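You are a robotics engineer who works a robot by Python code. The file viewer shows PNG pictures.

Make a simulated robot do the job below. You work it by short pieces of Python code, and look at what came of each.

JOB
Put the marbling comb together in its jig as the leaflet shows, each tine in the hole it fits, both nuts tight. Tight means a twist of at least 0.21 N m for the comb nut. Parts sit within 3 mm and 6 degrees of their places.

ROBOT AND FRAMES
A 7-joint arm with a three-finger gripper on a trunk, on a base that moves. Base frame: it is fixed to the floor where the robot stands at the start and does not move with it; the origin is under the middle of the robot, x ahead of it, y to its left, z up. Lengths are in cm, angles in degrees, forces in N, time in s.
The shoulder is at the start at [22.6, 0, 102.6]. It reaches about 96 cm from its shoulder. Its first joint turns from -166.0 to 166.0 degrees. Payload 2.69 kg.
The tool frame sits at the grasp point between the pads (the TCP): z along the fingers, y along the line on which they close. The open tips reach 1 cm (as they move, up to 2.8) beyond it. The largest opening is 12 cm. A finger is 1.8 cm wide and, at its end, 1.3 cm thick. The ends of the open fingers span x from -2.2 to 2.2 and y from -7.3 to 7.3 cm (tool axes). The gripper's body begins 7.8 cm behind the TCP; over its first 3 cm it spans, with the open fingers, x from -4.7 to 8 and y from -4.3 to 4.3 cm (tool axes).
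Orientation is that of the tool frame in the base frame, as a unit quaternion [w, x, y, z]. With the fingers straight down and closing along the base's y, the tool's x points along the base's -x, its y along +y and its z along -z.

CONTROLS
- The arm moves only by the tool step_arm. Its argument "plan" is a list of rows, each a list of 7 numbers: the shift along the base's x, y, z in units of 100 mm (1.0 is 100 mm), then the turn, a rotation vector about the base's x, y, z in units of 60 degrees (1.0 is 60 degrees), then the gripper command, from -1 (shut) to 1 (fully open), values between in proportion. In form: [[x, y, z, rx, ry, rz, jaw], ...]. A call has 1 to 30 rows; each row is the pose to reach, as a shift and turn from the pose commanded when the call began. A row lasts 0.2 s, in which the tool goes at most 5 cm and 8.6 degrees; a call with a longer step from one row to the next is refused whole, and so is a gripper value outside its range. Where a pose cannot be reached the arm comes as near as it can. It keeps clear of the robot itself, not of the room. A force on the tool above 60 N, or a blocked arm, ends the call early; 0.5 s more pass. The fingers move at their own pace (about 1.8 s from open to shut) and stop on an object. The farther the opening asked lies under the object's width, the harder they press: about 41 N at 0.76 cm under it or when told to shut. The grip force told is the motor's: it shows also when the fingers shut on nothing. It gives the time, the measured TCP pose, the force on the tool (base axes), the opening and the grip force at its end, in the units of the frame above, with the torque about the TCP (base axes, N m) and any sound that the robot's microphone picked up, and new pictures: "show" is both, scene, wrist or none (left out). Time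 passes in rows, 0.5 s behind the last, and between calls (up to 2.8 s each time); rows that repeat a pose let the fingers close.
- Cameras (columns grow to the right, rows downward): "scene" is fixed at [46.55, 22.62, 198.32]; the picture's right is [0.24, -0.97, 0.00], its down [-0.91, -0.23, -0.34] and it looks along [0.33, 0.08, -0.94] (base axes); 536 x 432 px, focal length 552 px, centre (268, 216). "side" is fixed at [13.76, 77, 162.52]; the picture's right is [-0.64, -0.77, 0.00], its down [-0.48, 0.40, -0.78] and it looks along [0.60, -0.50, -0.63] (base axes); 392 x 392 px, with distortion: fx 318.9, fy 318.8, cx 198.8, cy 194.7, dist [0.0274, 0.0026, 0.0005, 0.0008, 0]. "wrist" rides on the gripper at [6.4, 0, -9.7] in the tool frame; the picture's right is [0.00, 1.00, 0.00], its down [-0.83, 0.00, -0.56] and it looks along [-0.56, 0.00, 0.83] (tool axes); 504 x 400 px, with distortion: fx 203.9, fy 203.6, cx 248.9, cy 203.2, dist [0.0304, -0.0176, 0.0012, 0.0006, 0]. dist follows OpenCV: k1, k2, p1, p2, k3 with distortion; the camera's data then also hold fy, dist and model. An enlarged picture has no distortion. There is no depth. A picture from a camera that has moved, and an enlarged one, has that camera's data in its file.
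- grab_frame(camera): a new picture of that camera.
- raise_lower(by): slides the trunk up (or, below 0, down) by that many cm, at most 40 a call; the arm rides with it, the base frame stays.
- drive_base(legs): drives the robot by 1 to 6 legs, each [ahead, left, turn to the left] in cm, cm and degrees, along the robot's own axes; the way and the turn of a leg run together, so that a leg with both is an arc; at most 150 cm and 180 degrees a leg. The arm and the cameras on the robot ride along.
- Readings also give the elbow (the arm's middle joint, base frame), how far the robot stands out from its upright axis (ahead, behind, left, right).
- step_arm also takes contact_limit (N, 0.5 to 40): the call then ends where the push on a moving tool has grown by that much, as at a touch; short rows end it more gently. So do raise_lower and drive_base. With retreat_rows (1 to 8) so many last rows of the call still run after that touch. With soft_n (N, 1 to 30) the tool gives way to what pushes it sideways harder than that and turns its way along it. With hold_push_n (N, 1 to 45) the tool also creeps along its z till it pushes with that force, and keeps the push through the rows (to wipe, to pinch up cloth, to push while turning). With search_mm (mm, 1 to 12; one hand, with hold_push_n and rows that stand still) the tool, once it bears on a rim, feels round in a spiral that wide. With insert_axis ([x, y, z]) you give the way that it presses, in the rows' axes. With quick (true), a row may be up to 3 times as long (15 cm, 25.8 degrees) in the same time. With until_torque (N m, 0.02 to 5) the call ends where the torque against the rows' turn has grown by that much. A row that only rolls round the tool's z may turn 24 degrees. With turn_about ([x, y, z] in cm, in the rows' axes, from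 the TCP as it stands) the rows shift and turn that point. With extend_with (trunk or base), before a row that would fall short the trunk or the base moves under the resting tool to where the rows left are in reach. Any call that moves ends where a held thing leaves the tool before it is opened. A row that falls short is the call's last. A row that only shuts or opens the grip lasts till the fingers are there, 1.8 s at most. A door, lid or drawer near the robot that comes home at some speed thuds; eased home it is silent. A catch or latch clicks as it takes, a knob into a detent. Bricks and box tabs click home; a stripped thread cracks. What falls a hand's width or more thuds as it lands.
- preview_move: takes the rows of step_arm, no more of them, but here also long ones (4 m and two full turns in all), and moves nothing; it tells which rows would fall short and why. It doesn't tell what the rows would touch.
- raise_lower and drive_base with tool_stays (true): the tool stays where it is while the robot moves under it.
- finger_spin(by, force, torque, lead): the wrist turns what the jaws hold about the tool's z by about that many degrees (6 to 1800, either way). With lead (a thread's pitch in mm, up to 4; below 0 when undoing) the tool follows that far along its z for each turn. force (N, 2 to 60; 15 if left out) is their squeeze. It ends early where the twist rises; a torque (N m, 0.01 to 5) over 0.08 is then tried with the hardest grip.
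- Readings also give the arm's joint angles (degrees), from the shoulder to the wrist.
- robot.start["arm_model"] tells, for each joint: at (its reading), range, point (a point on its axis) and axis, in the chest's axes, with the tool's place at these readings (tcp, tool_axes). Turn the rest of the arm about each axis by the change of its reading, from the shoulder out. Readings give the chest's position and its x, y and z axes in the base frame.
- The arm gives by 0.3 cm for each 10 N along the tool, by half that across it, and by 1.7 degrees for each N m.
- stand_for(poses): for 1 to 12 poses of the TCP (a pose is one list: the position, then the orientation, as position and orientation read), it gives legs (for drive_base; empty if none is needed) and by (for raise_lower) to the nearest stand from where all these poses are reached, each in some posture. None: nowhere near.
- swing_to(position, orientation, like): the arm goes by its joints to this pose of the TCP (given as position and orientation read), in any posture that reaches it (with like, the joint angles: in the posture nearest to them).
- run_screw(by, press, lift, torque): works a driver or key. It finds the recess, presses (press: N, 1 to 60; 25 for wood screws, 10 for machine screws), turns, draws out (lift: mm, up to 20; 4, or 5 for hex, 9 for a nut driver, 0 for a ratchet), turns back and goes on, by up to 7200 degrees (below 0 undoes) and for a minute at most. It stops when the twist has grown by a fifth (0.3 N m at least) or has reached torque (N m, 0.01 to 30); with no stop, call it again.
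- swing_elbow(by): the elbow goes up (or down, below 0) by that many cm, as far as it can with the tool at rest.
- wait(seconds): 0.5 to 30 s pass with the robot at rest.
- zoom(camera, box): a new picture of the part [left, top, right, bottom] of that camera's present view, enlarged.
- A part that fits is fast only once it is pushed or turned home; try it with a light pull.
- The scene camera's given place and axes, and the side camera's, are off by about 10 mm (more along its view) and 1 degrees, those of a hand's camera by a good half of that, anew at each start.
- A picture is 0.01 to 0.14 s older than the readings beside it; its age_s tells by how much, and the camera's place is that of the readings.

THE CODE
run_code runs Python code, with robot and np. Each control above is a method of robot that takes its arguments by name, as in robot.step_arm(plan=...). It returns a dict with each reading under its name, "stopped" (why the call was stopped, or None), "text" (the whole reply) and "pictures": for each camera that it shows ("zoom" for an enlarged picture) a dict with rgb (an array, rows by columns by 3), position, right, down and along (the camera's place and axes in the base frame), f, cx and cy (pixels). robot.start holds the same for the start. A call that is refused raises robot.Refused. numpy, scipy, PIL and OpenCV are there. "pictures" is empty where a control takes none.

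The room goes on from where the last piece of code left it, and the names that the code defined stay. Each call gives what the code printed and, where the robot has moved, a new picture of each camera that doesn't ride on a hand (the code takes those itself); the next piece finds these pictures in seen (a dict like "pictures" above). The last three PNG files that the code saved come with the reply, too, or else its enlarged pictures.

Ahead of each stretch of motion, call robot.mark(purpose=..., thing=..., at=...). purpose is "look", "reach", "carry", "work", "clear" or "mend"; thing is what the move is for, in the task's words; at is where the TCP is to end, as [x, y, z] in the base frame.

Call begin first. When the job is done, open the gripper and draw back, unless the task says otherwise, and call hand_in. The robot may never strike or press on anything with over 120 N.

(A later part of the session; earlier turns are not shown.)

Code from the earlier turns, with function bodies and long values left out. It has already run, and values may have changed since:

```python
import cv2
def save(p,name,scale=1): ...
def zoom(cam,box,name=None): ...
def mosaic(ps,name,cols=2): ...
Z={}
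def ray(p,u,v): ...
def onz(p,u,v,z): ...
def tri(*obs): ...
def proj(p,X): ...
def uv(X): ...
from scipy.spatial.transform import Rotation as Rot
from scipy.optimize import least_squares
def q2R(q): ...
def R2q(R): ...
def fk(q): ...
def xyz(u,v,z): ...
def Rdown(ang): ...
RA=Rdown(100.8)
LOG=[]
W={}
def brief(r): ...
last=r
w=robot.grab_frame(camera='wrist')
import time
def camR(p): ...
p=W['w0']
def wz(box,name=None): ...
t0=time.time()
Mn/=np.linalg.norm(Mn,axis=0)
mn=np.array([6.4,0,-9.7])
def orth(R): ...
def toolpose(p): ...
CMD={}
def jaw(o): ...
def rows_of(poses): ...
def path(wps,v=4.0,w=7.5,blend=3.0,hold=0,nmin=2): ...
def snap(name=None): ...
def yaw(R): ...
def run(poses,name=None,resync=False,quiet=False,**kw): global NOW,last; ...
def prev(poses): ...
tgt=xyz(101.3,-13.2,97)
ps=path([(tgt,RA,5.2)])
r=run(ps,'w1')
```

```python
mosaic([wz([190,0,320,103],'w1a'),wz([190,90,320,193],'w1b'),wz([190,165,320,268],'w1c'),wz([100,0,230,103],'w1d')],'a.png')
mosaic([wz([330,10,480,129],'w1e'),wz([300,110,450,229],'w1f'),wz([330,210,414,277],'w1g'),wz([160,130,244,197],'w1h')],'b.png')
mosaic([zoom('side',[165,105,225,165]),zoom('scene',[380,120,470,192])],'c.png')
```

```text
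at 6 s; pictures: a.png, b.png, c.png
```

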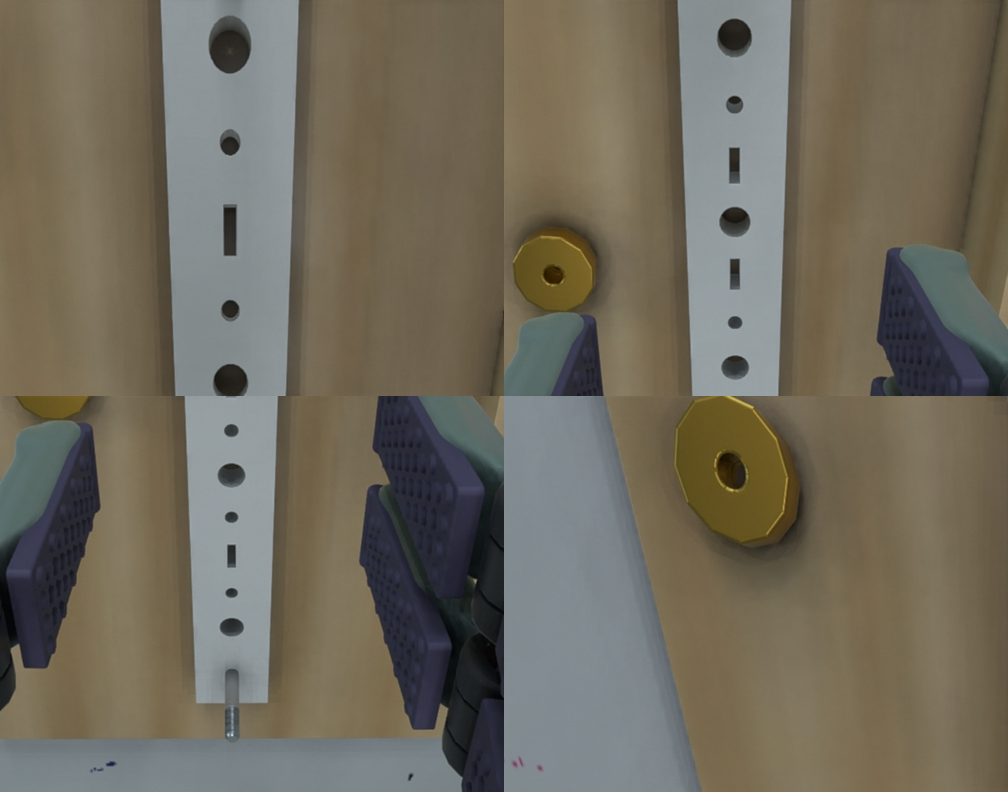

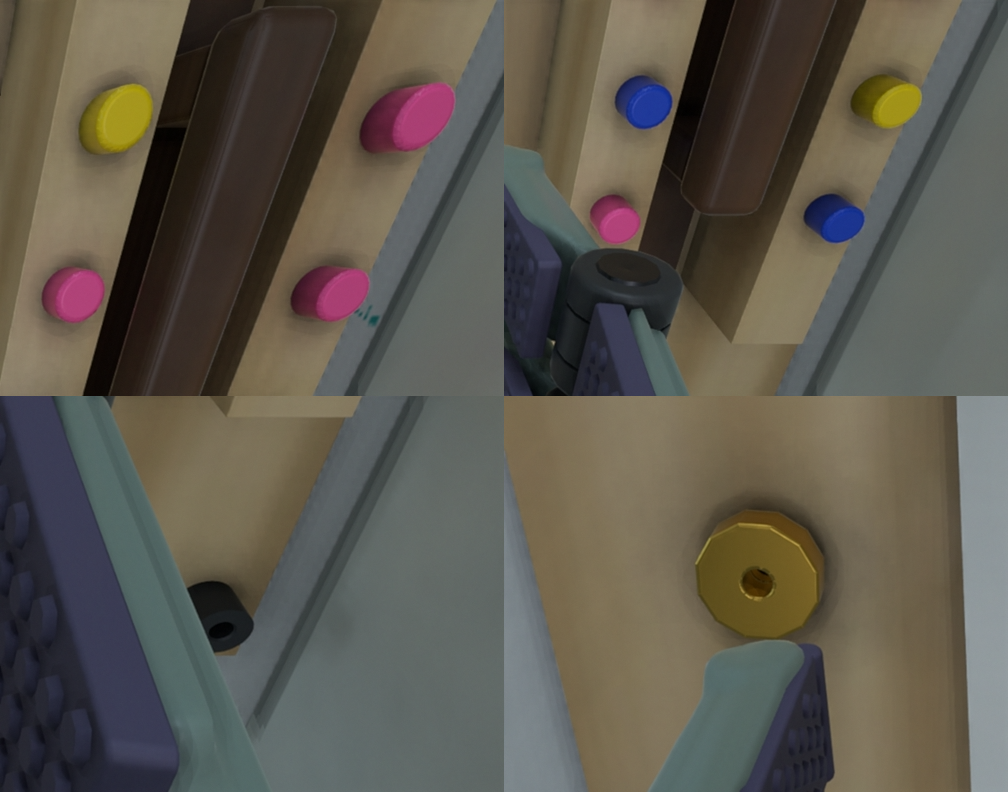

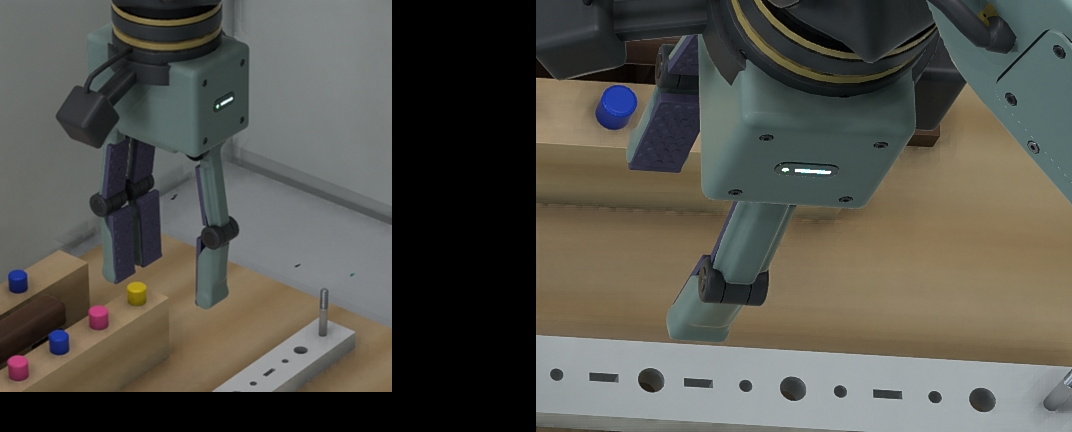

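```python
OBS=[]  # (name, cam, pic, u, v, sigma)
def blob(p,u,v,rad,dark=True):
    g=p['rgb'].astype(float).mean(2); x0,y0=max(0,int(u-rad)),max(0,int(v-rad)); s=g[y0:int(v+rad)+1,x0:int(u+rad)+1]
    bg=np.percentile(s,80); m=(s<bg*0.78).astype(np.uint8)
    n,l=cv2.connectedComponents(m); k=l[int(round(v))-y0,int(round(u))-x0]
    if k==0: return u,v
    mm=cv2.dilate((l==k).astype(np.uint8),np.ones((3,3),np.uint8))>0
    wgt=np.clip((bg*0.92-s)/(bg*0.25),0,1)*mm; yy,xx=np.mgrid[:s.shape[0],:s.shape[1]]
    return x0+(wgt*xx).sum()/wgt.sum(), y0+(wgt*yy).sum()/wgt.sum()
def add(cam,p,off,sig=1.0,**kw):
    for n,(u,v) in kw.items():
        u-=off[0];v-=off[1];s=sig
        if n[0]=='h' and n[1:].isdigit():
            u2,v2=blob(p,u,v,{'wrist':24}.get(cam,16))
            if np.hypot(u2-u,v2-v)<2.5: u,v=u2,v2; s=0.5
            else: print('keep',n,u,v,u2,v2); u-=.5;v-=.5
        else: u-=.5;v-=.5
        OBS.append((n,cam,p,u,v,s))
add('wrist',W['w0a'],(0,0),h15=(149.5,235.5),h14=(183,230.5),h12=(251,219.5),h11=(285.5,214.5),h10=(320.5,209),h8=(391,198),nut2=(349.8,100.8),stRt=(101.5,289),spNR=(63,223),spFR=(76,270))
add('wrist',W['w0b'],(504,0),1.3,F7=(768.5,157.5),F6=(845,147.5),F5=(921,137),B6=(845.5,233.5),B5=(917,225),B4=(989.5,215),sp2=(576.5,236),barR=(689.5,142.5))
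add('wrist',W['w0c'],(0,396),nut1=(243.5,583))
add('wrist',W['w1a'],(0,0),h2=(230,142),h4=(230.4,310))
add('wrist',W['w1b'],(504,0),h5=(734.5,37.5),h6=(734.7,104),h8=(735,222),h10=(735,322.5),nut2=(553.5,274.5))
add('wrist',W['w1c'],(0,396),h11=(231.3,475),h12=(231.5,517),h14=(231.7,593),h15=(231.8,627),stRt=(232.5,736),spNR=(196,703),spFR=(268.5,703))
add('wrist',W['w1d'],(504,396),nut1=(731,470))
add('wrist',W['w1e'],(0,0),2,F3=(127,117),F4=(80,294),B3=(423,116),B4=(343,293))
add('wrist',W['w1f'],(504,0),2,F5=(649,103),F6=(619,222),B5=(898,105),B6=(842,222))
add('wrist',W['w1g'],(0,396),2,sp2=(222,629))
add('scene',Z['s3'],(0,432),h1=(171.5,584),h2=(218.7,587),h4=(313.3,592.5),h5=(360,595),h6=(407.5,598),h8=(502,604),nut1=(178.5,793),stLt=(115,539),spFL=(57,540),spNL=(54,617))
add('scene',Z['s4'],(536,432),h10=(656.3,609),h11=(703.5,612),h12=(751,615),h14=(845.5,621),h15=(892.5,623),nut2=(613.5,760),stRt=(997,588),spFR=(1007,592),spNR=(1011,669))
add('scene',Z['s1'],(0,0),1.3,B0=(126,75),B1=(229.5,81),B2=(333,87),B3=(437,93.5),F0=(119,247),F1=(224.5,253.5),F2=(330.5,260),F3=(436.5,266))
add('scene',Z['s2'],(536,0),1.3,B4=(601,99.5),B5=(705,105),B6=(809,111),F4=(602,272),F5=(708,278),F6=(814,284.5),F7=(920,290),barR=(982,276))
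add('scene',Z['s5'],(0,432),sp2=(335,575)); add('scene',Z['s6'],(536,432),sp1=(786.5,599))
add('side',Z['d2'],(392,0),h1=(477.5,329),h2=(495,317),h4=(529.5,292.5),h5=(546,281),h6=(562.5,269.5),h8=(594.5,246.5),h10=(625.5,224.5),h11=(640.7,214),h12=(656,203.5),h14=(685,183),h15=(699.5,173),nut1=(575.5,376),nut2=(677.5,267.5),sp2=(545.5,61),stLt=(449,304),stRt=(722,117),F7=(548.5,115.5),F6=(513.5,137.5),F5=(476.5,160.5),F4=(438.5,184.5),B6=(438.5,104.5),spFL=(416,354),spNL=(450,373),spNR=(750,157))
add('side',Z['d1'],(0,0),B0=(75.5,157),B1=(119.5,131),B2=(162,106),B3=(203,82),B4=(242.5,58.5),B5=(280.5,36),F0=(151.5,197.5),F1=(195.5,170.5),F2=(237.5,144),F3=(278,118.5),sp1=(241.5,270))
add('scene',Z['j2'],(536,0),1.5,jNR=(881,366));add('side',Z['d3'],(784,0),1.5,jNR=(1060,246))
add('scene',Z['j1'],(0,0),1.5,jNL=(176,342));add('side',Z['d4'],(0,392),1.5,jNL=(208,750))
# finger pad corners: (pic,u,v,side,xcode,opening)
FOB=[(W['w0d'],776-504,494-396,-1,'s+',12),(W['w0d'],802-504,590-396,-1,'s-',12),(W['w0c'],97,580-396,1,'a+',12),(W['w0c'],65,686-396,1,'a-',12),(W['w0c'],51,728-396,1,'b+',12),
(W['w1c'],93,425-396,-1,'s+',5.2),(W['w1c'],101,508-396,-1,'s-',5.2),(W['w1b'],888-504,250,1,'a+',5.2),(W['w1c'],373,446-396,1,'a-',5.2),(W['w1c'],367,487-396,1,'b+',5.2),(W['w1c'],360,562-396,1,'b-',5.2)]
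CAL={c:np.zeros(6) for c in ('wrist','scene','side')}
def fix(p,cam,c=None):
    c=CAL[cam] if c is None else c
    R0=orth(camR(p)); R=R0@Rot.from_rotvec(c[3:],degrees=True).as_matrix()
    return dict(p,position=np.array(p['position'])+R0@c[:3],right=R[:,0],down=R[:,1],along=R[:,2])
def pj(p,cam,c,X):
    R0=p.setdefault('_R0',orth(camR(p))); R=R0@Rot.from_rotvec(c[3:],degrees=True).as_matrix()
    x=R.T@(X-np.array(p['position'])-R0@c[:3]); return np.array([p['f']*x[0]/x[2]+p['cx'],p['f']*x[1]/x[2]+p['cy']])
def bundle(verbose=True):
    global PT,FP
    names=sorted({o[0] for o in OBS if len({tuple(np.round(q[2]['position'],1)) for q in OBS if q[0]==o[0]})>1})
    X0=[tri(*[(fix(o[2],o[1]),o[3],o[4]) for o in OBS if o[0]==n])[0] for n in names]
    ops=sorted({f[5] for f in FOB})
    x0=np.r_[CAL['wrist'],CAL['scene'],CAL['side'],0.9,1.3,[2.0]*len(ops),np.ravel(X0)]; nb=20+len(ops)
    ob=[o for o in OBS if o[0] in names]; idx={n:i for i,n in enumerate(names)}
    def res(x):
        c=dict(wrist=x[:6],scene=x[6:12],side=x[12:18]); X=x[nb:].reshape(-1,3); r=[]
        for n,cam,p,u,v,s in ob: r+=list((pj(p,cam,c[cam],X[idx[n]])-[u,v])/s)
        for p,u,v,sd,code,o in FOB:
            tp,tR=p.setdefault('_T',toolpose(p)); xx={'s':0,'a':x[19],'b':-x[19]}[code[0]]+(x[18] if code[1]=='+' else -x[18])
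            r+=list((pj(p,'wrist',c['wrist'],tp+tR@np.array([xx,sd*o/2,x[20+ops.index(o)]]))-[u,v])/3)
        r+=list(x[:3]/0.4)+list(x[3:6]/0.5)+list(x[6:9]/1.2)+list(x[9:12]/1)+list(x[12:15]/1.2)+list(x[15:18]/1)
        r+=[(x[18]-0.9)/0.1,(x[19]-1.3)/0.1,(x[20+ops.index(12)]-1.0)/0.1]
        return np.array(r)
    s=least_squares(res,x0,loss='soft_l1'); x=s.x
    CAL.update(wrist=x[:6],scene=x[6:12],side=x[12:18]); PT={n:x[nb:].reshape(-1,3)[i] for n,i in idx.items()}; FP=x[18:nb]
    r=res(x); print('rms',np.sqrt((r**2).mean()),CAL,'fingers',FP,ops)
    sd=np.sqrt(np.diag(np.linalg.inv(s.jac.T@s.jac))); print('sd',sd[:nb])
    for i,o in enumerate(ob):
        if np.hypot(*r[2*i:2*i+2])>2.5: print('out',o[0],o[1],r[2*i:2*i+2]*o[5])
    print('finger res',r[2*len(ob):2*len(ob)+2*len(FOB)]*3)
    if verbose:
        for n in names: print(n,uv(PT[n]))
bundle()
```

```text
rms 0.4597323504310483 {'wrist': array([-0.15, -0.2 , -0.99, -0.17,  0.23, -0.03]), 'scene': array([-0.19,  0.3 ,  1.81, -0.38,  0.7 , -0.93]), 'side': array([-0.16,  0.13,  0.21, -0.34,  0.68, -0.33])} fingers [0.89 1.3  2.75 1.  ] [5.2, 12]
sd [0.03 0.06 0.09 0.1  0.06 0.14 0.44 0.47 0.36 0.22 0.22 0.14 0.35 0.45 0.39 0.19 0.14 0.19 0.02 0.02 0.12 0.1 ]
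finger res [-0.08  1.42  0.74 -0.72 -0.62  0.33 -0.1  -0.84  0.86  0.56 -0.74 -0.23 -0.16 -0.3  -0.27 -1.74 -0.29  2.4   1.23 -0.29 -0.56 -0.01]
B0 [118.02   7.61  86.42]
B1 [118.02   3.62  86.48]
B2 [118.03  -0.36  86.53]
B3 [118.03  -4.35  86.59]
B4 [118.01  -8.33  86.66]
B5 [118.07 -12.35  86.66]
B6 [118.11 -16.35  86.63]
F0 [110.51   7.56  86.52]
F1 [110.52   3.57  86.54]
F2 [110.53  -0.42  86.59]
F3 [110.56  -4.4   86.64]
F4 [110.55  -8.39  86.66]
F5 [110.58 -12.39  86.63]
F6 [110.55 -16.36  86.72]
F7 [110.65 -20.38  86.71]
barR [114.19 -24.36  81.85]
h1 [101.17  -2.03  82.01]
h10 [101.24 -18.17  82.19]
h11 [101.25 -19.96  82.19]
h12 [101.26 -21.75  82.2 ]
h14 [101.28 -25.34  82.23]
h15 [101.29 -27.14  82.23]
h2 [101.17  -3.82  82.04]
h4 [101.19  -7.42  82.07]
h5 [101.19  -9.2   82.09]
h6 [101.2 -11.   82.1]
h8 [101.22 -14.58  82.17]
jNL [77.54 54.01 80.  ]
jNR [77.85 16.05 80.21]
nut1 [92.74 -2.45 82.01]
nut2 [ 95.06 -16.46  82.05]
sp1 [105.01   5.18  81.75]
sp2 [121.77 -32.81  81.99]
spFL [102.81   2.35  81.7 ]
spFR [102.93 -31.52  82.24]
spNL [99.62  2.36 81.7 ]
spNR [ 99.71 -31.5   82.24]
stLt [101.17   0.6   85.7 ]
stRt [101.34 -29.75  85.83]
at 6 s; pictures: none, as the robot has not moved
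```

```python
LEVEL=[['h%d'%i for i in range(1,16)]+['spFL','spFR','spNL','spNR'],['B%d'%i for i in range(7)]+['F%d'%i for i in range(8)],['nut1','nut2'],['sp1','sp2'],['jNL','jNR'],['stLt','stRt']]
def bundle(verbose=True):
    global PT,FP
    names=sorted({o[0] for o in OBS if len({tuple(np.round(q[2]['position'],1)) for q in OBS if q[0]==o[0]})>1})
    X0=[tri(*[(fix(o[2],o[1]),o[3],o[4]) for o in OBS if o[0]==n])[0] for n in names]
    ops=sorted({f[5] for f in FOB})
    x0=np.r_[CAL['wrist'],CAL['scene'],CAL['side'],0.9,1.3,[2.0]*len(ops),np.ravel(X0)]; nb=20+len(ops)
    ob=[o for o in OBS if o[0] in names]; idx={n:i for i,n in enumerate(names)}
    def res(x):
        c=dict(wrist=x[:6],scene=x[6:12],side=x[12:18]); X=x[nb:].reshape(-1,3); r=[]
        for n,cam,p,u,v,s in ob: r+=list((pj(p,cam,c[cam],X[idx[n]])-[u,v])/s)
        for p,u,v,sd,code,o in FOB:
            if '_T' not in p: p['_T']=toolpose(p)
            tp,tR=p['_T']; xx={'s':0,'a':x[19],'b':-x[19]}[code[0]]+(x[18] if code[1]=='+' else -x[18])
            r+=list((pj(p,'wrist',c['wrist'],tp+tR@np.array([xx,sd*o/2,x[20+ops.index(o)]]))-[u,v])/2)
        r+=list(x[:3]/[0.4,0.4,0.7])+list(x[3:6]/0.5)+list(x[6:9]/[1,1,2])+list(x[9:12]/1)+list(x[12:15]/[1,1,2])+list(x[15:18]/1)
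        r+=[(x[18]-0.9)/0.1,(x[19]-1.3)/0.1,(x[20+ops.index(12)]-1.0)/0.05]
        for g in LEVEL:
            z=np.array([X[idx[n],2] for n in g if n in idx])
            if len(z)>1: r+=list((z-z.mean())/0.02)
        return np.array(r)
    s=least_squares(res,x0,loss='soft_l1',x_scale='jac',max_nfev=25); x=s.x
    CAL.update(wrist=x[:6],scene=x[6:12],side=x[12:18]); PT={n:x[nb:].reshape(-1,3)[i] for n,i in idx.items()}; FP=x[18:nb]
    r=res(x); print('rms',np.sqrt((r**2).mean()),CAL,'fingers',FP,ops)
    sd=np.sqrt(np.diag(np.linalg.inv(s.jac.T@s.jac))); print('sd',sd[:nb])
    for i,o in enumerate(ob):
        if np.hypot(*r[2*i:2*i+2])>2.5: print('out',o[0],o[1],r[2*i:2*i+2]*o[5])
    print('finger res',r[2*len(ob):2*len(ob)+2*len(FOB)]*2)
    if verbose:
        for n in names: print(n,uv(PT[n]))
def pj(p,cam,c,X):
    if '_R0' not in p: p['_R0']=orth(camR(p))
    R0=p['_R0']; R=R0@cv2.Rodrigues(np.radians(c[3:]))[0]
    x=R.T@(X-p['position']-R0@c[:3]); return np.array([p['f']*x[0]/x[2]+p['cx'],p['f']*x[1]/x[2]+p['cy']])
bundle()
```

```text
rms 0.5239937374558647 {'wrist': array([-0.16, -0.18, -0.99, -0.07,  0.25,  0.11]), 'scene': array([-0.03,  0.17,  1.7 , -0.38,  0.6 , -0.71]), 'side': array([-0.04, -0.43,  0.24, -0.57,  0.6 , -0.02])} fingers [0.89 1.3  2.76 1.  ] [5.2, 12]
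sd [0.02 0.04 0.05 0.09 0.05 0.11 0.38 0.45 0.31 0.21 0.19 0.1  0.31 0.38 0.38 0.16 0.13 0.14 0.01 0.02 0.07 0.05]
finger res [ 0.02  2.62  0.85  0.09 -0.6  -0.17  0.34 -1.71  1.4  -0.18 -0.67  0.38  0.   -0.04 -0.42 -1.61 -0.18  2.12  1.43 -0.49 -0.16 -0.46]
B0 [117.98   7.59  86.69]
B1 [118.     3.6   86.69]
B2 [118.02  -0.39  86.69]
B3 [118.03  -4.39  86.69]
B4 [118.04  -8.37  86.69]
B5 [118.09 -12.39  86.69]
B6 [118.08 -16.39  86.69]
F0 [110.54   7.54  86.69]
F1 [110.54   3.56  86.69]
F2 [110.55  -0.44  86.69]
F3 [110.59  -4.42  86.69]
F4 [110.58  -8.41  86.69]
F5 [110.57 -12.41  86.69]
F6 [110.57 -16.4   86.69]
F7 [110.65 -20.41  86.69]
barR [114.2  -24.39  81.78]
h1 [101.17  -2.    82.14]
h10 [101.25 -18.16  82.15]
h11 [101.26 -19.96  82.14]
h12 [101.27 -21.76  82.15]
h14 [101.28 -25.35  82.15]
h15 [101.29 -27.15  82.15]
h2 [101.2   -3.8   82.13]
h4 [101.21  -7.39  82.14]
h5 [101.21  -9.18  82.14]
h6 [101.22 -10.98  82.14]
h8 [101.23 -14.57  82.14]
jNL [77.7  54.06 80.44]
jNR [77.91 16.15 80.44]
nut1 [92.78 -2.41 82.03]
nut2 [ 95.07 -16.43  82.03]
sp1 [105.03   5.2   81.92]
sp2 [121.75 -32.87  81.92]
spFL [102.7    2.43  82.14]
spFR [102.92 -31.55  82.14]
spNL [99.51  2.45 82.14]
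spNR [ 99.69 -31.51  82.14]
stLt [101.21   0.61  85.79]
stRt [101.31 -29.75  85.78]
at 6 s; pictures: none, as the robot has not moved
```

```python
th=np.radians(11.05); U=np.array([np.cos(th),np.sin(th),0]); V=np.array([-np.sin(th),np.cos(th),0]); RA=Rdown(101.05)
def camof(p): return 'wrist' if 'tcp' in p else ('scene' if p['position'][2]>180 else 'side')
def F(p): return fix(p,camof(p))
def T(*obs):
    X,e=tri(*[(F(p),u-.5,v-.5) for p,u,v in obs]); return np.r_[uv(X),e]
def OZ(p,u,v,z): return uv(onz(F(p),u-.5,v-.5,z))
def look(cam,c,half,name=None):
    base=F(snap() if cam=='wrist' else robot.start['pictures'][cam]); X=xyz(*c)
    q=proj(base,X)[0]; d=(X-base['position'])@base['along']; h=half*base['f']/d; Hh,Ww=base['rgb'].shape[:2]
    h=max(h,Hh/12); wv=h*Ww/Hh
    cx=np.clip(q[0],wv,Ww-wv); cy=np.clip(q[1],h,Hh-h); box=[int(round(cx-wv)),int(round(cy-h)),int(round(cx+wv)),int(round(cy+h))]
    p=wz(box) if cam=='wrist' else zoom(cam,box)
    if name: (W if cam=='wrist' else Z)[name]=p
    return p
def ortho(p,c,hu,hv,res=60):
    us=c[0]+hu-(np.arange(int(2*hu*res))+.5)/res; vs=c[1]+hv-(np.arange(int(2*hv*res))+.5)/res
    uu,vv=np.meshgrid(us,vs,indexing='ij'); X=uu[...,None]*U+vv[...,None]*V+np.array([0,0,c[2]])
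    q=proj(F(p),X.reshape(-1,3)).reshape(*uu.shape,2).astype(np.float32)
    return cv2.remap(p['rgb'],q[...,0],q[...,1],cv2.INTER_CUBIC),us,vs
def grid(o,step=1.0,col=(255,0,0)):
    im,us,vs=o; im=im.copy()
    for x in np.arange(np.ceil(us.min()/step)*step,us.max(),step):
        i=int(np.argmin(abs(us-x))); im[i,::4]=col; cv2.putText(im,'%g'%round(x,2),(2,i-2),0,0.4,col,1)
    for x in np.arange(np.ceil(vs.min()/step)*step,vs.max(),step):
        j=int(np.argmin(abs(vs-x))); im[::4,j]=col; cv2.putText(im,'%g'%round(x,2),(j+2,12),0,0.4,col,1)
    return im
def up(p,s=2): 
    a=p['rgb'] if isinstance(p,dict) else p
    return cv2.resize(a,None,fx=s,fy=s,interpolation=cv2.INTER_CUBIC)
for n in ('h1','h8','h15','B0','B6','F0','F7','nut1','nut2','sp1','sp2','barR','stLt','stRt','jNL','jNR'): print(n,uv(PT[n]))
def crop(p,x0,y0,w,h,s): return up(p['rgb'][y0:y0+h,x0:x0+w],s)
mosaic([crop(Z['j1'],130,70,250,250,3),crop(Z['d4'],60,60,250,250,3)],'a.png')
mosaic([crop(Z['j2'],140,90,250,250,3),crop(Z['d3'],60,70,250,250,3)],'b.png')
mosaic([crop(Z['d2'],0,280,125,112,6),crop(Z['s3'],30,90,125,125,6)],'c.png')
```

```text
h1 [101.16  -2.44  82.14]
h8 [101.17 -15.01  82.14]
h15 [101.17 -27.59  82.15]
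B0 [118.01   7.08  86.69]
B6 [118.01 -16.9   86.69]
F0 [110.57   7.06  86.69]
F7 [110.56 -20.89  86.69]
nut1 [92.77 -2.82 82.03]
nut2 [ 95.   -16.85  82.03]
sp1 [105.05   4.74  81.92]
sp2 [121.61 -33.4   81.92]
barR [114.09 -24.89  81.78]
stLt [101.22   0.17  85.79]
stRt [101.18 -30.19  85.78]
jNL [77.94 53.72 80.44]
jNR [77.98 15.81 80.44]
at 6 s; pictures: a.png, b.png, c.png
```

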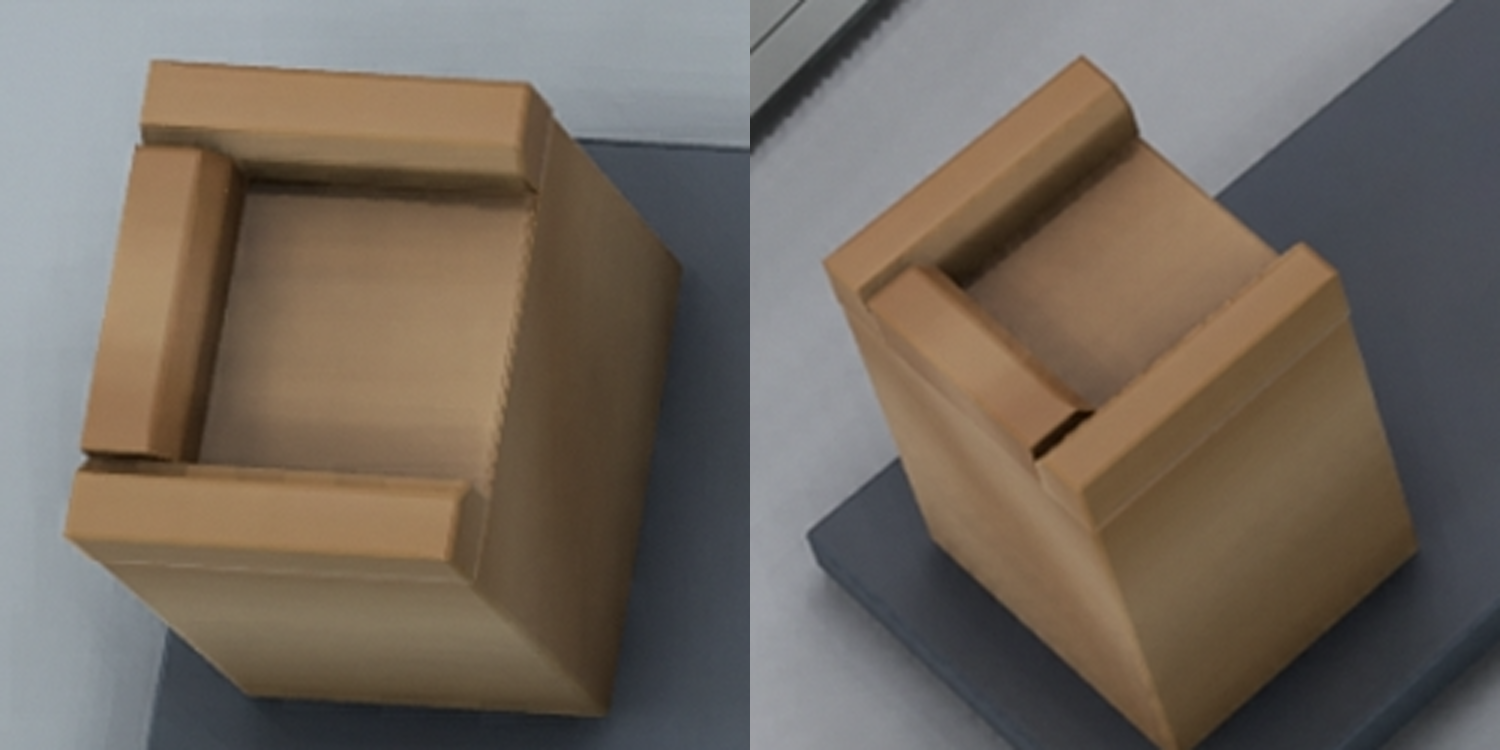

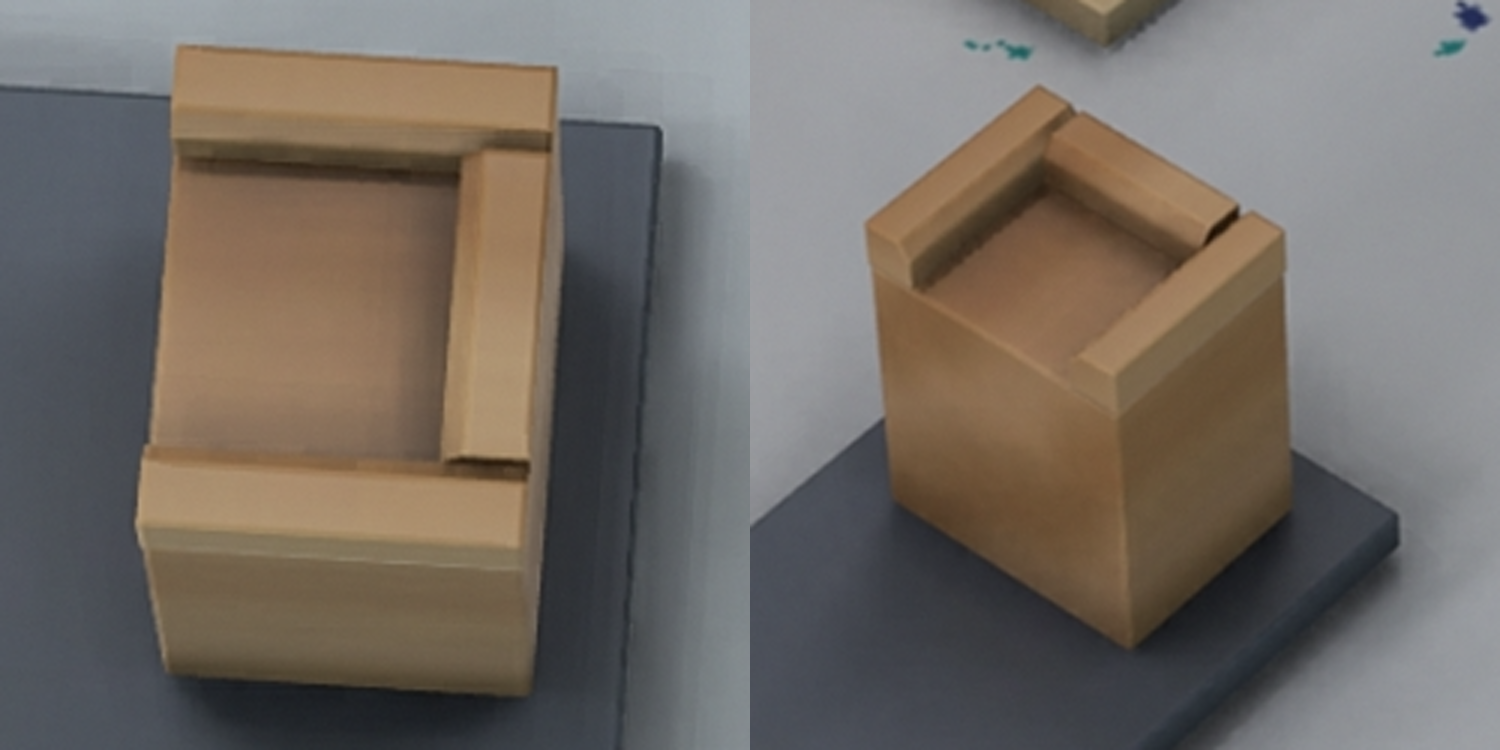

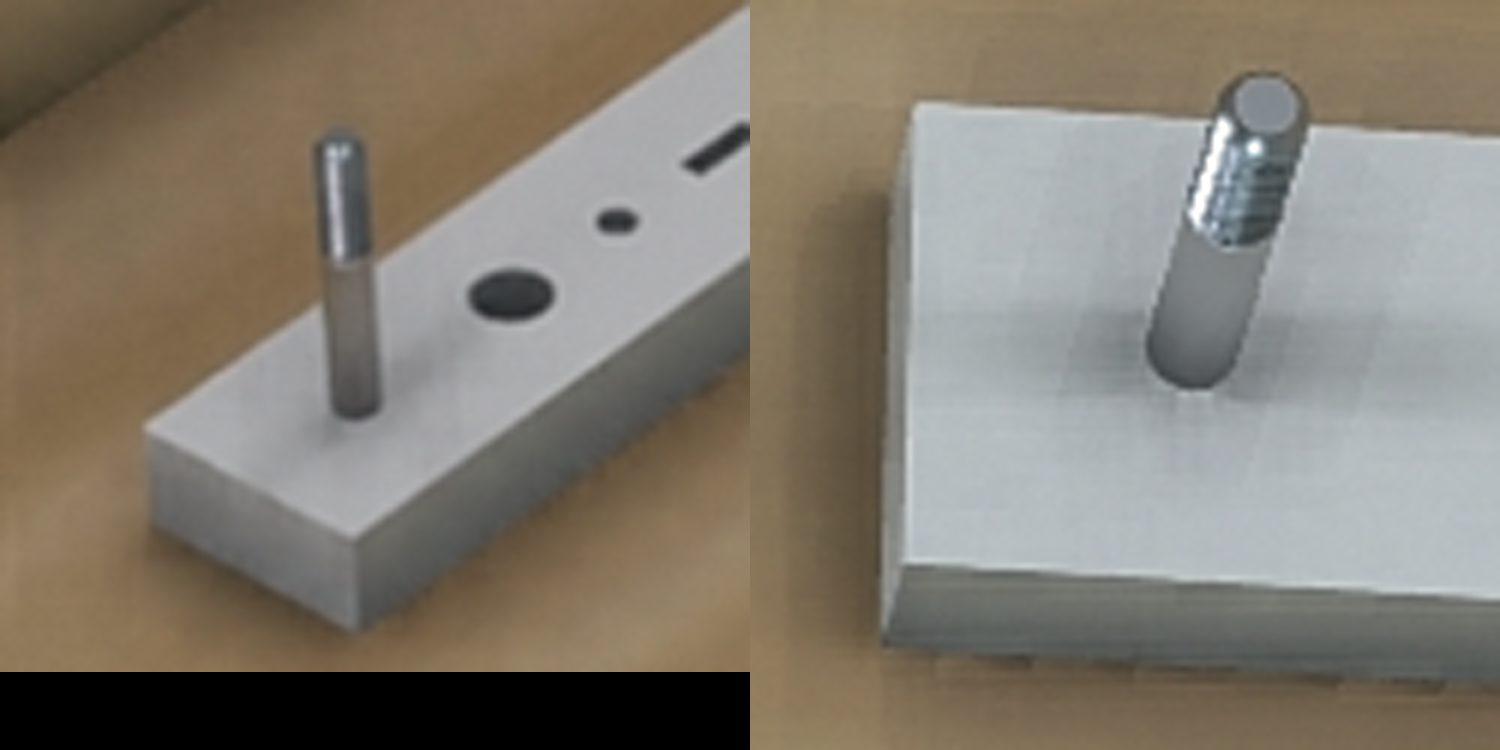

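```python
j1=lambda x,y:(Z['j1'],130+x/3,70+y/3); d4=lambda x,y:(Z['d4'],60+(x-750)/3,60+y/3)
j2=lambda x,y:(Z['j2'],140+x/3,90+y/3); d3=lambda x,y:(Z['d3'],60+(x-750)/3,70+y/3)
JC=dict(Lfo=(j1(151,60),d4(822,263)),Lfi=(j1(531,83),d4(1081,56)),Lno=(j1(65,535),d4(1084,495)),Lni=(j1(449,561),d4(1337,274)),Lfloor=(j1(537,199),d4(1139,139)),
 Rfi=(j2(176,45),d3(866,223)),Rfo=(j2(557,67),d3(1038,85)),Rni=(j2(137,520),d3(1117,372)),Rno=(j2(519,543),d3(1285,231)),Rfloor=(j2(179,160),d3(913,289)),Rfloor2=(j2(458,177),d3(1049,186)),Rbase=(j2(167,675),d3(1131,650)))
for k,v in JC.items(): print(k,T(*v))
print('spine bottom',T((Z['d2'],357/6,280+634/6),(Z['s3'],30+(882-750)/6,90+644/6)),'top',T((Z['d2'],355/6,280+540/6),(Z['s3'],30+(903-750)/6,90+563/6)))
print('tray corner', T((Z['s1'],47,37),(Z['d1'],5,218)))
print('rack back near-left top',T((Z['s1'],77,120),(Z['d1'],67,186)),'front far-left',T((Z['s1'],73,228),(Z['d1'],121,214)),'front near-left',T((Z['s1'],69,292),(Z['d1'],144,227)),'bottom',T((Z['s1'],63,351),(Z['d1'],152,288)))
zs=86.7
mosaic([grid(ortho(Z['s2'],(114.3,-13,zs),6,8,40)),grid(ortho(W['w1f'],(114.3,-13,zs),6,8,40)),grid(ortho(Z['s1'],(114.3,-3,zs),6,8,40)),grid(ortho(W['w1e'],(114.3,-3,zs),6,8,40))],'a.png')
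```

```text
Lfo [84.53 52.77 86.97  0.06]
Lfi [84.53 48.77 86.99  0.06]
Lno [79.33 52.74 86.92  0.  ]
Lni [79.33 48.77 86.99  0.05]
Lfloor [83.55 48.8  86.07  0.07]
Rfi [84.44 20.79 87.16  0.01]
Rfo [84.46 16.82 87.15  0.01]
Rni [79.27 20.76 87.23  0.03]
Rno [79.29 16.84 87.18  0.02]
Rfloor [83.51 20.74 86.24  0.05]
Rfloor2 [83.43 17.78 86.29  0.01]
Rbase [79.28 20.75 80.9   0.01]
spine bottom [99.62  1.93 80.73  0.02] top [99.57  1.94 82.12  0.  ]
tray corner [123.31  10.    80.62   0.01]
rack back near-left top [116.66   8.94  85.79   0.21] front far-left [111.77   8.79  85.77   0.01] front near-left [109.12   8.93  85.97   0.2 ] bottom [109.31   8.84  80.66   0.2 ]
at 6 s; pictures: a.png
```

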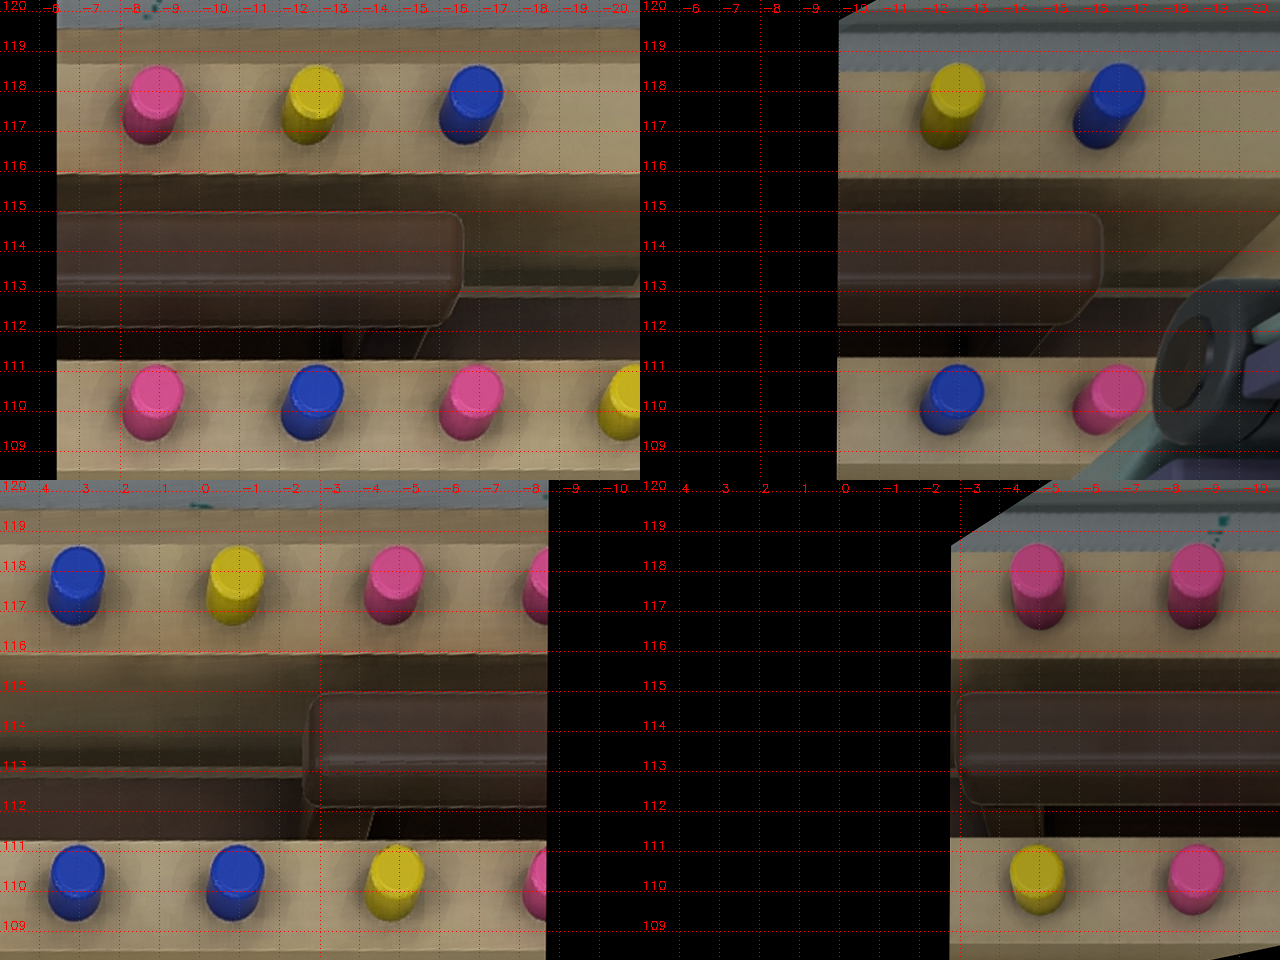

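```python
robot.mark(purpose='reach',thing='comb spine',at=list(map(float,xyz(101.17,-15.01,83.85))))
ps=path([(xyz(101.17,-15.01,88),RA,4.6),(xyz(101.17,-15.01,83.85),RA,4.6)],v=3.0)
r=run(ps,'w2')
mosaic([wz([180,0,320,111],'w2a'),wz([180,100,320,211],'w2b'),wz([180,190,320,301],'w2c'),look('side',(101.17,-15,83),5)],'a.png')
save(W['w2'],'b.png',2)
```

```text
[w2] t 7.4 cmd [101.17 -15.01  83.85] cam [101.16 -15.11  83.85] read [101.29 -15.11  83.8 ] rot err [-0.33  0.28 -0.21] F [0.4, -0.7, 0.3] T [-0.03, -0.01, -0.02] open 4.57 grip 0.0 stop None
    ["joints allow a turn about the tool's z of: [220.0, -120.0]"]
at 7 s; pictures: scene, side, a.png, b.png
```

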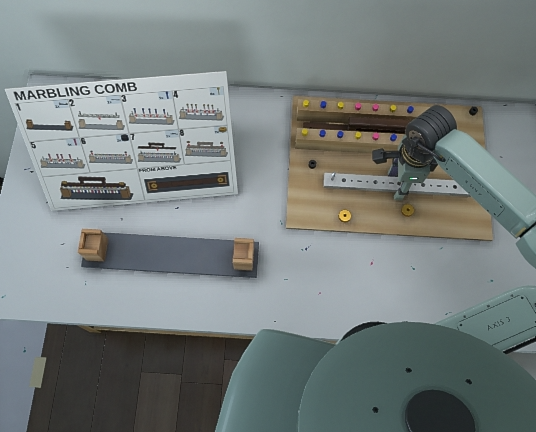

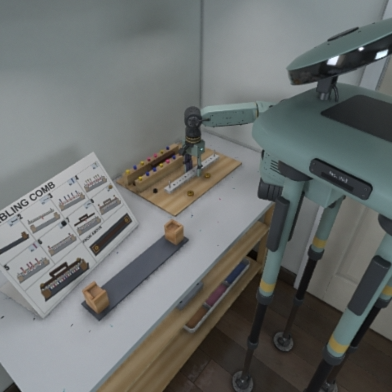

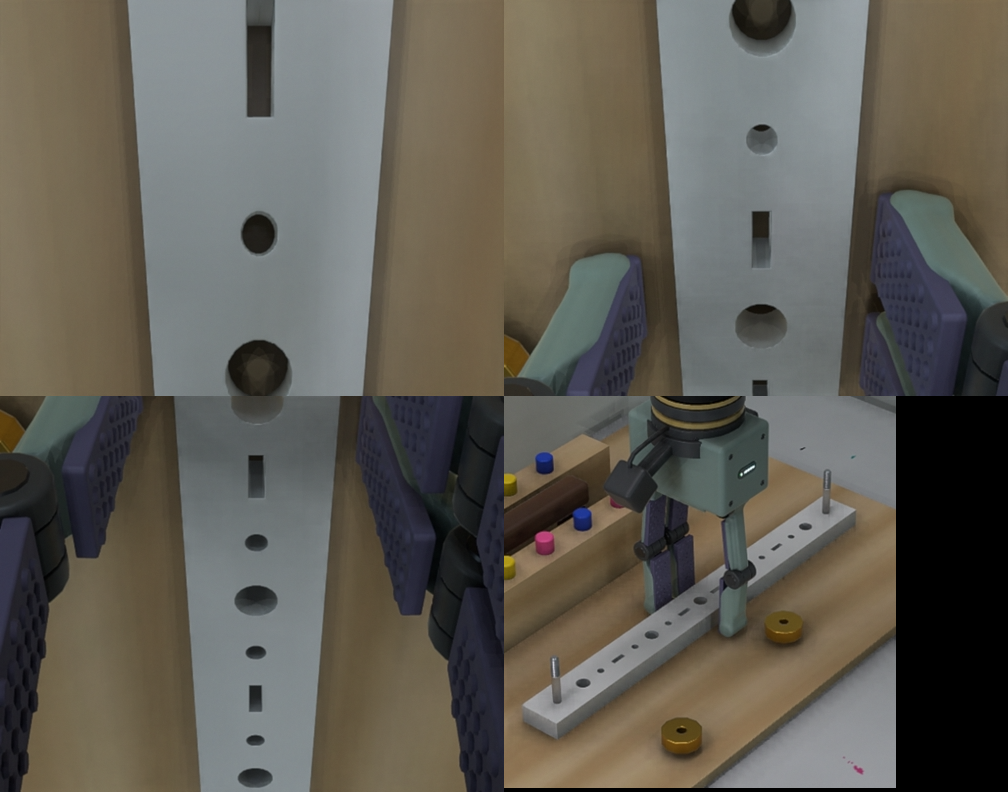

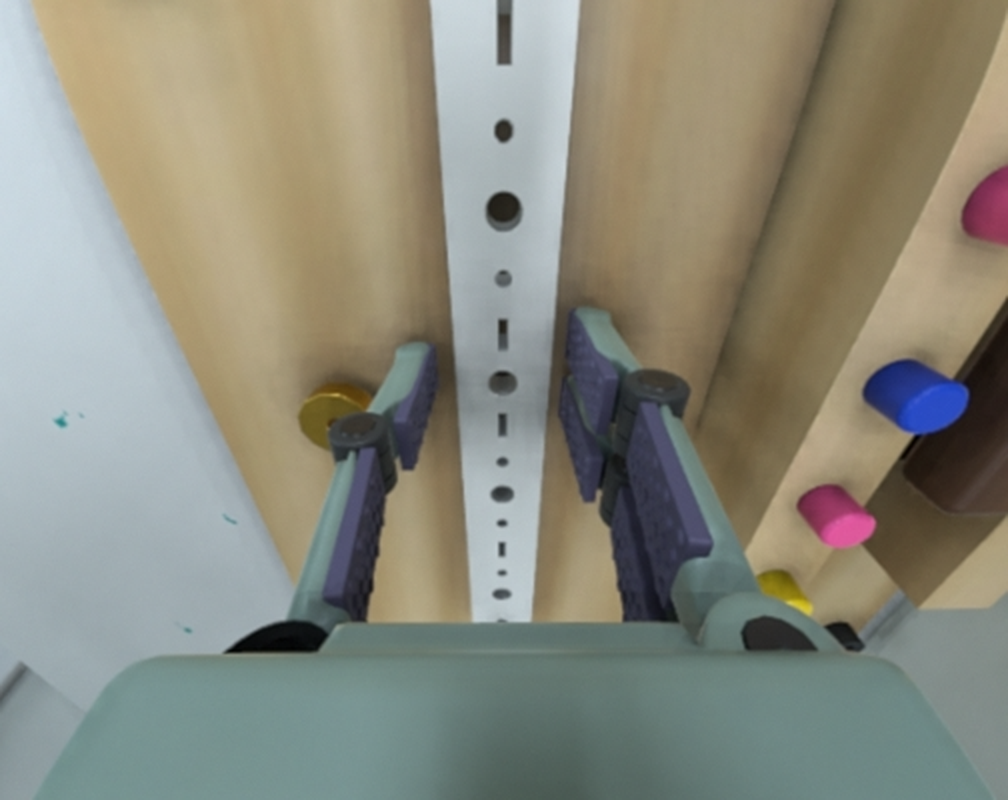

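```python
def addm(p,off,sig,**kw):
    for n,(u,v) in kw.items(): OBS.append((n,camof(p),p,u-off[0]-.5,v-off[1]-.5,sig))
for n,o in dict(h4=(W['w2a'],259.5,233.5),h6=(W['w2b'],761.5-504,139.5),h8=(W['w2b'],761-504,326),h11=(W['w2c'],256,600.5-396),h15=(W['w2c'],255,778-396)).items(): print(n,OZ(*o,82.14),uv(PT[n]))
addm(W['w2a'],(0,0),1,h4=(259.5,233.5)); addm(W['w2b'],(504,0),1,h6=(761.5,139.5),h8=(761,326))
addm(W['w2c'],(0,396),1,h10=(256,542.5),h11=(256,600.5),h12=(256,652.5),h14=(255.5,740),h15=(255,778))
for k,v in JC.items():
    if k[1] in 'fn' and len(k)==3:
        for o in v: OBS.append((k,camof(o[0]),o[0],o[1]-.5,o[2]-.5,0.7))
LEVEL.append(['Lfo','Lfi','Lno','Lni','Rfo','Rfi','Rno','Rni'])
bundle(False)
for n in ('h1','h8','h15','B0','B6','F0','F7','Lfo','Lfi','Lno','Lni','Rfo','Rfi','Rno','Rni'): print(n,uv(PT[n]))
robot.mark(purpose='reach',thing='comb spine',at=list(map(float,CMD['p'])))
r=run([(CMD['p'],RA,2.3)],'w3')
```

```text
h4 [101.22  -8.    82.14] [101.17  -7.84  82.14]
h6 [101.21 -11.58  82.14] [101.17 -11.42  82.14]
h8 [101.21 -15.16  82.14] [101.17 -15.01  82.14]
h11 [101.21 -20.57  82.14] [101.17 -20.4   82.14]
h15 [101.2  -27.83  82.14] [101.17 -27.59  82.15]
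rms 0.7546046194278856 {'wrist': array([-0.2 , -0.26, -1.  , -0.39,  0.39,  0.13]), 'scene': array([ 0.34, -0.02,  2.18, -0.42,  0.52, -0.78]), 'side': array([ 0.13, -0.08,  1.38, -0.31,  0.51,  0.1 ])} fingers [0.89 1.3  2.75 1.  ] [5.2, 12]
sd [0.02 0.03 0.05 0.04 0.03 0.07 0.32 0.44 0.21 0.2  0.15 0.08 0.28 0.33 0.28 0.14 0.12 0.11 0.01 0.02 0.07 0.05]
out nut1 wrist [-2.49  2.37]
out h4 wrist [-0.29 -8.63]
out h6 wrist [ 0.03 -3.06]
finger res [ 0.25  2.92  1.25  0.39 -0.57  0.08 -0.07 -1.56  0.79 -0.02 -0.63  0.35  0.04  0.01 -0.12 -1.77 -0.13  2.08  1.37 -0.44 -0.41 -0.48]
h1 [101.17  -2.52  82.38]
h8 [101.2  -15.01  82.38]
h15 [101.21 -27.53  82.39]
B0 [117.85   6.95  86.97]
B6 [117.88 -16.86  86.97]
F0 [110.46   6.93  86.97]
F7 [110.49 -20.83  86.97]
Lfo [84.5  52.28 87.27]
Lfi [84.51 48.32 87.27]
Lno [79.33 52.26 87.26]
Lni [79.35 48.32 87.27]
Rfo [84.57 16.59 87.27]
Rfi [84.55 20.54 87.27]
Rno [79.46 16.61 87.27]
Rni [79.45 20.51 87.27]
[w3] t 8.4 cmd [101.17 -15.01  83.85] cam [101.11 -14.94  83.92] read [101.27 -15.14  83.9 ] rot err [-0.27  0.12 -0.34] F [0.0, -0.4, 0.2] T [0.01, -0.04, -0.04] open 3.2 grip 36.0 stop None
    ['mean force: [0.23, 0.02, 0.56]', "joints allow a turn about the tool's z of: [220.0, -120.0]"]
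at 8 s; pictures: scene, side
```

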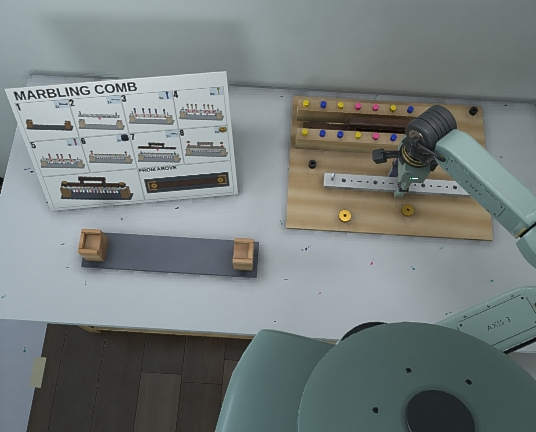

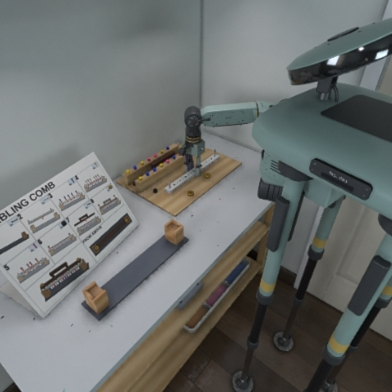

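```python
def shift(a,b,box):
    x0,y0,x1,y1=box
    A=cv2.cvtColor(a['rgb'],cv2.COLOR_RGB2GRAY).astype(np.float32)[y0:y1,x0:x1];B=cv2.cvtColor(b['rgb'],cv2.COLOR_RGB2GRAY).astype(np.float32)[y0:y1,x0:x1]
    M=np.eye(2,3,dtype=np.float32); cc,M=cv2.findTransformECC(A,B,M,cv2.MOTION_TRANSLATION); return M[:,2],cc
for box in ([420,165,500,230],[390,235,450,280],[15,195,55,225],[235,50,270,120],[235,230,268,305]): print(box,shift(W['w2'],W['w3'],box))
for L in LOG: print(L['r']['joint angles'],L['r']['chest position'],L['r']['orientation'],Rot.from_matrix(L['read'][1]@L['cmd'][1].T).as_rotvec(degrees=True))
a=snap(); b=snap(); print(a['position'],b['position'],W['w3']['position'])
```

```text
[420, 165, 500, 230] (array([-1.99, -1.34], dtype=float32), 0.9907143406546671)
[390, 235, 450, 280] (array([-1.39, -1.62], dtype=float32), 0.941022256148016)
[15, 195, 55, 225] (array([ 0.79, -0.57], dtype=float32), 0.9979771330430579)
[235, 50, 270, 120] (array([-1.3 , -0.25], dtype=float32), 0.9705992474627628)
[235, 230, 268, 305] (array([-1.53, -1.04], dtype=float32), 0.9899306238993041)
[59.6, 109.8, -76.8, 108.0, -67.0, 96.0, -49.0] [47.55, 7.53, 102.52] [0.001, 0.639, 0.769, -0.003] [-0.34  0.13 -0.25]
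[60.8, 100.9, -89.6, 114.2, -79.9, 86.2, -47.8] [47.56, 7.53, 102.52] [0.0, 0.639, 0.769, -0.004] [-0.35  0.29 -0.5 ]
[60.8, 100.9, -89.5, 114.2, -79.8, 86.3, -47.8] [47.55, 7.53, 102.52] [0.001, 0.639, 0.769, -0.003] [-0.34  0.13 -0.5 ]
[100.93  11.05  93.59] [100.93  11.05  93.59] [100.93  11.05  93.59]
at 8 s; pictures: none, as the robot has not moved
```

```python
robot.mark(purpose='carry',thing='comb spine',at=list(map(float,xyz(81.95,34.6,89.3))))
ps=path([(xyz(101.17,-15.01,89),RA,None),(xyz(90,-7,94),RA,None),(xyz(82.5,12,94.5),RA,None),(xyz(81.95,34.6,94.5),RA,None),(xyz(81.95,34.6,91.3),RA,None)],v=4.0)
print(len(ps)); prev(ps)
r=run(ps,'w4'); print(r['text'])
save(W['w4'],'a.png',2)
mosaic([look('scene',(82,50,87.5),4,'k1'),look('scene',(82,19,87.5),4,'k2'),look('side',(82,50,87.5),4,'k3'),look('side',(82,19,87.5),4,'k4')],'b.png')
```

```text
19
every row is in reach
[w4] t 12.6 cmd [81.95 34.6  91.3 ] cam [82.04 34.53 91.29] read [82.22 34.5  91.18] rot err [-0.18 -0.08 -0.3 ] F [0.2, 0.2, -1.3] T [0.02, 0.04, 0.0] open 3.2 grip 37.1 stop None
    ["joints allow a turn about the tool's z of: [150.0, -190.0]"]
time: 12.6
position: [74.08, 49.62, 91.18]
orientation: [0.002, 0.639, 0.769, 0.0]
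contact_force: [0.2, 0.2, -1.3]
ft_torque: [0.02, 0.04, 0.0]
opening: 3.2
grasp_force: 37.1
joint angles: [-11.5, 108.2, -83.9, 110.3, -70.9, 89.3, 21.8]
elbow: [90.3, 17.5, 114.11]
joints allow a turn about the tool's z of: [150.0, -190.0]
trunk travel left (down, up): [-60.3, 1.0]
robot x, y, heading: [35.06, 7.78, -0.3]
stands out: [62.8, 30.6, 51.1, 30.6]
chest position: [47.68, 7.61, 102.61]
chest axes: [[1.0, -0.0066, -0.0001], [0.0066, 1.0, -0.0001], [0.0001, 0.0001, 1.0]]
at 13 s; pictures: scene, side, a.png, b.png
```

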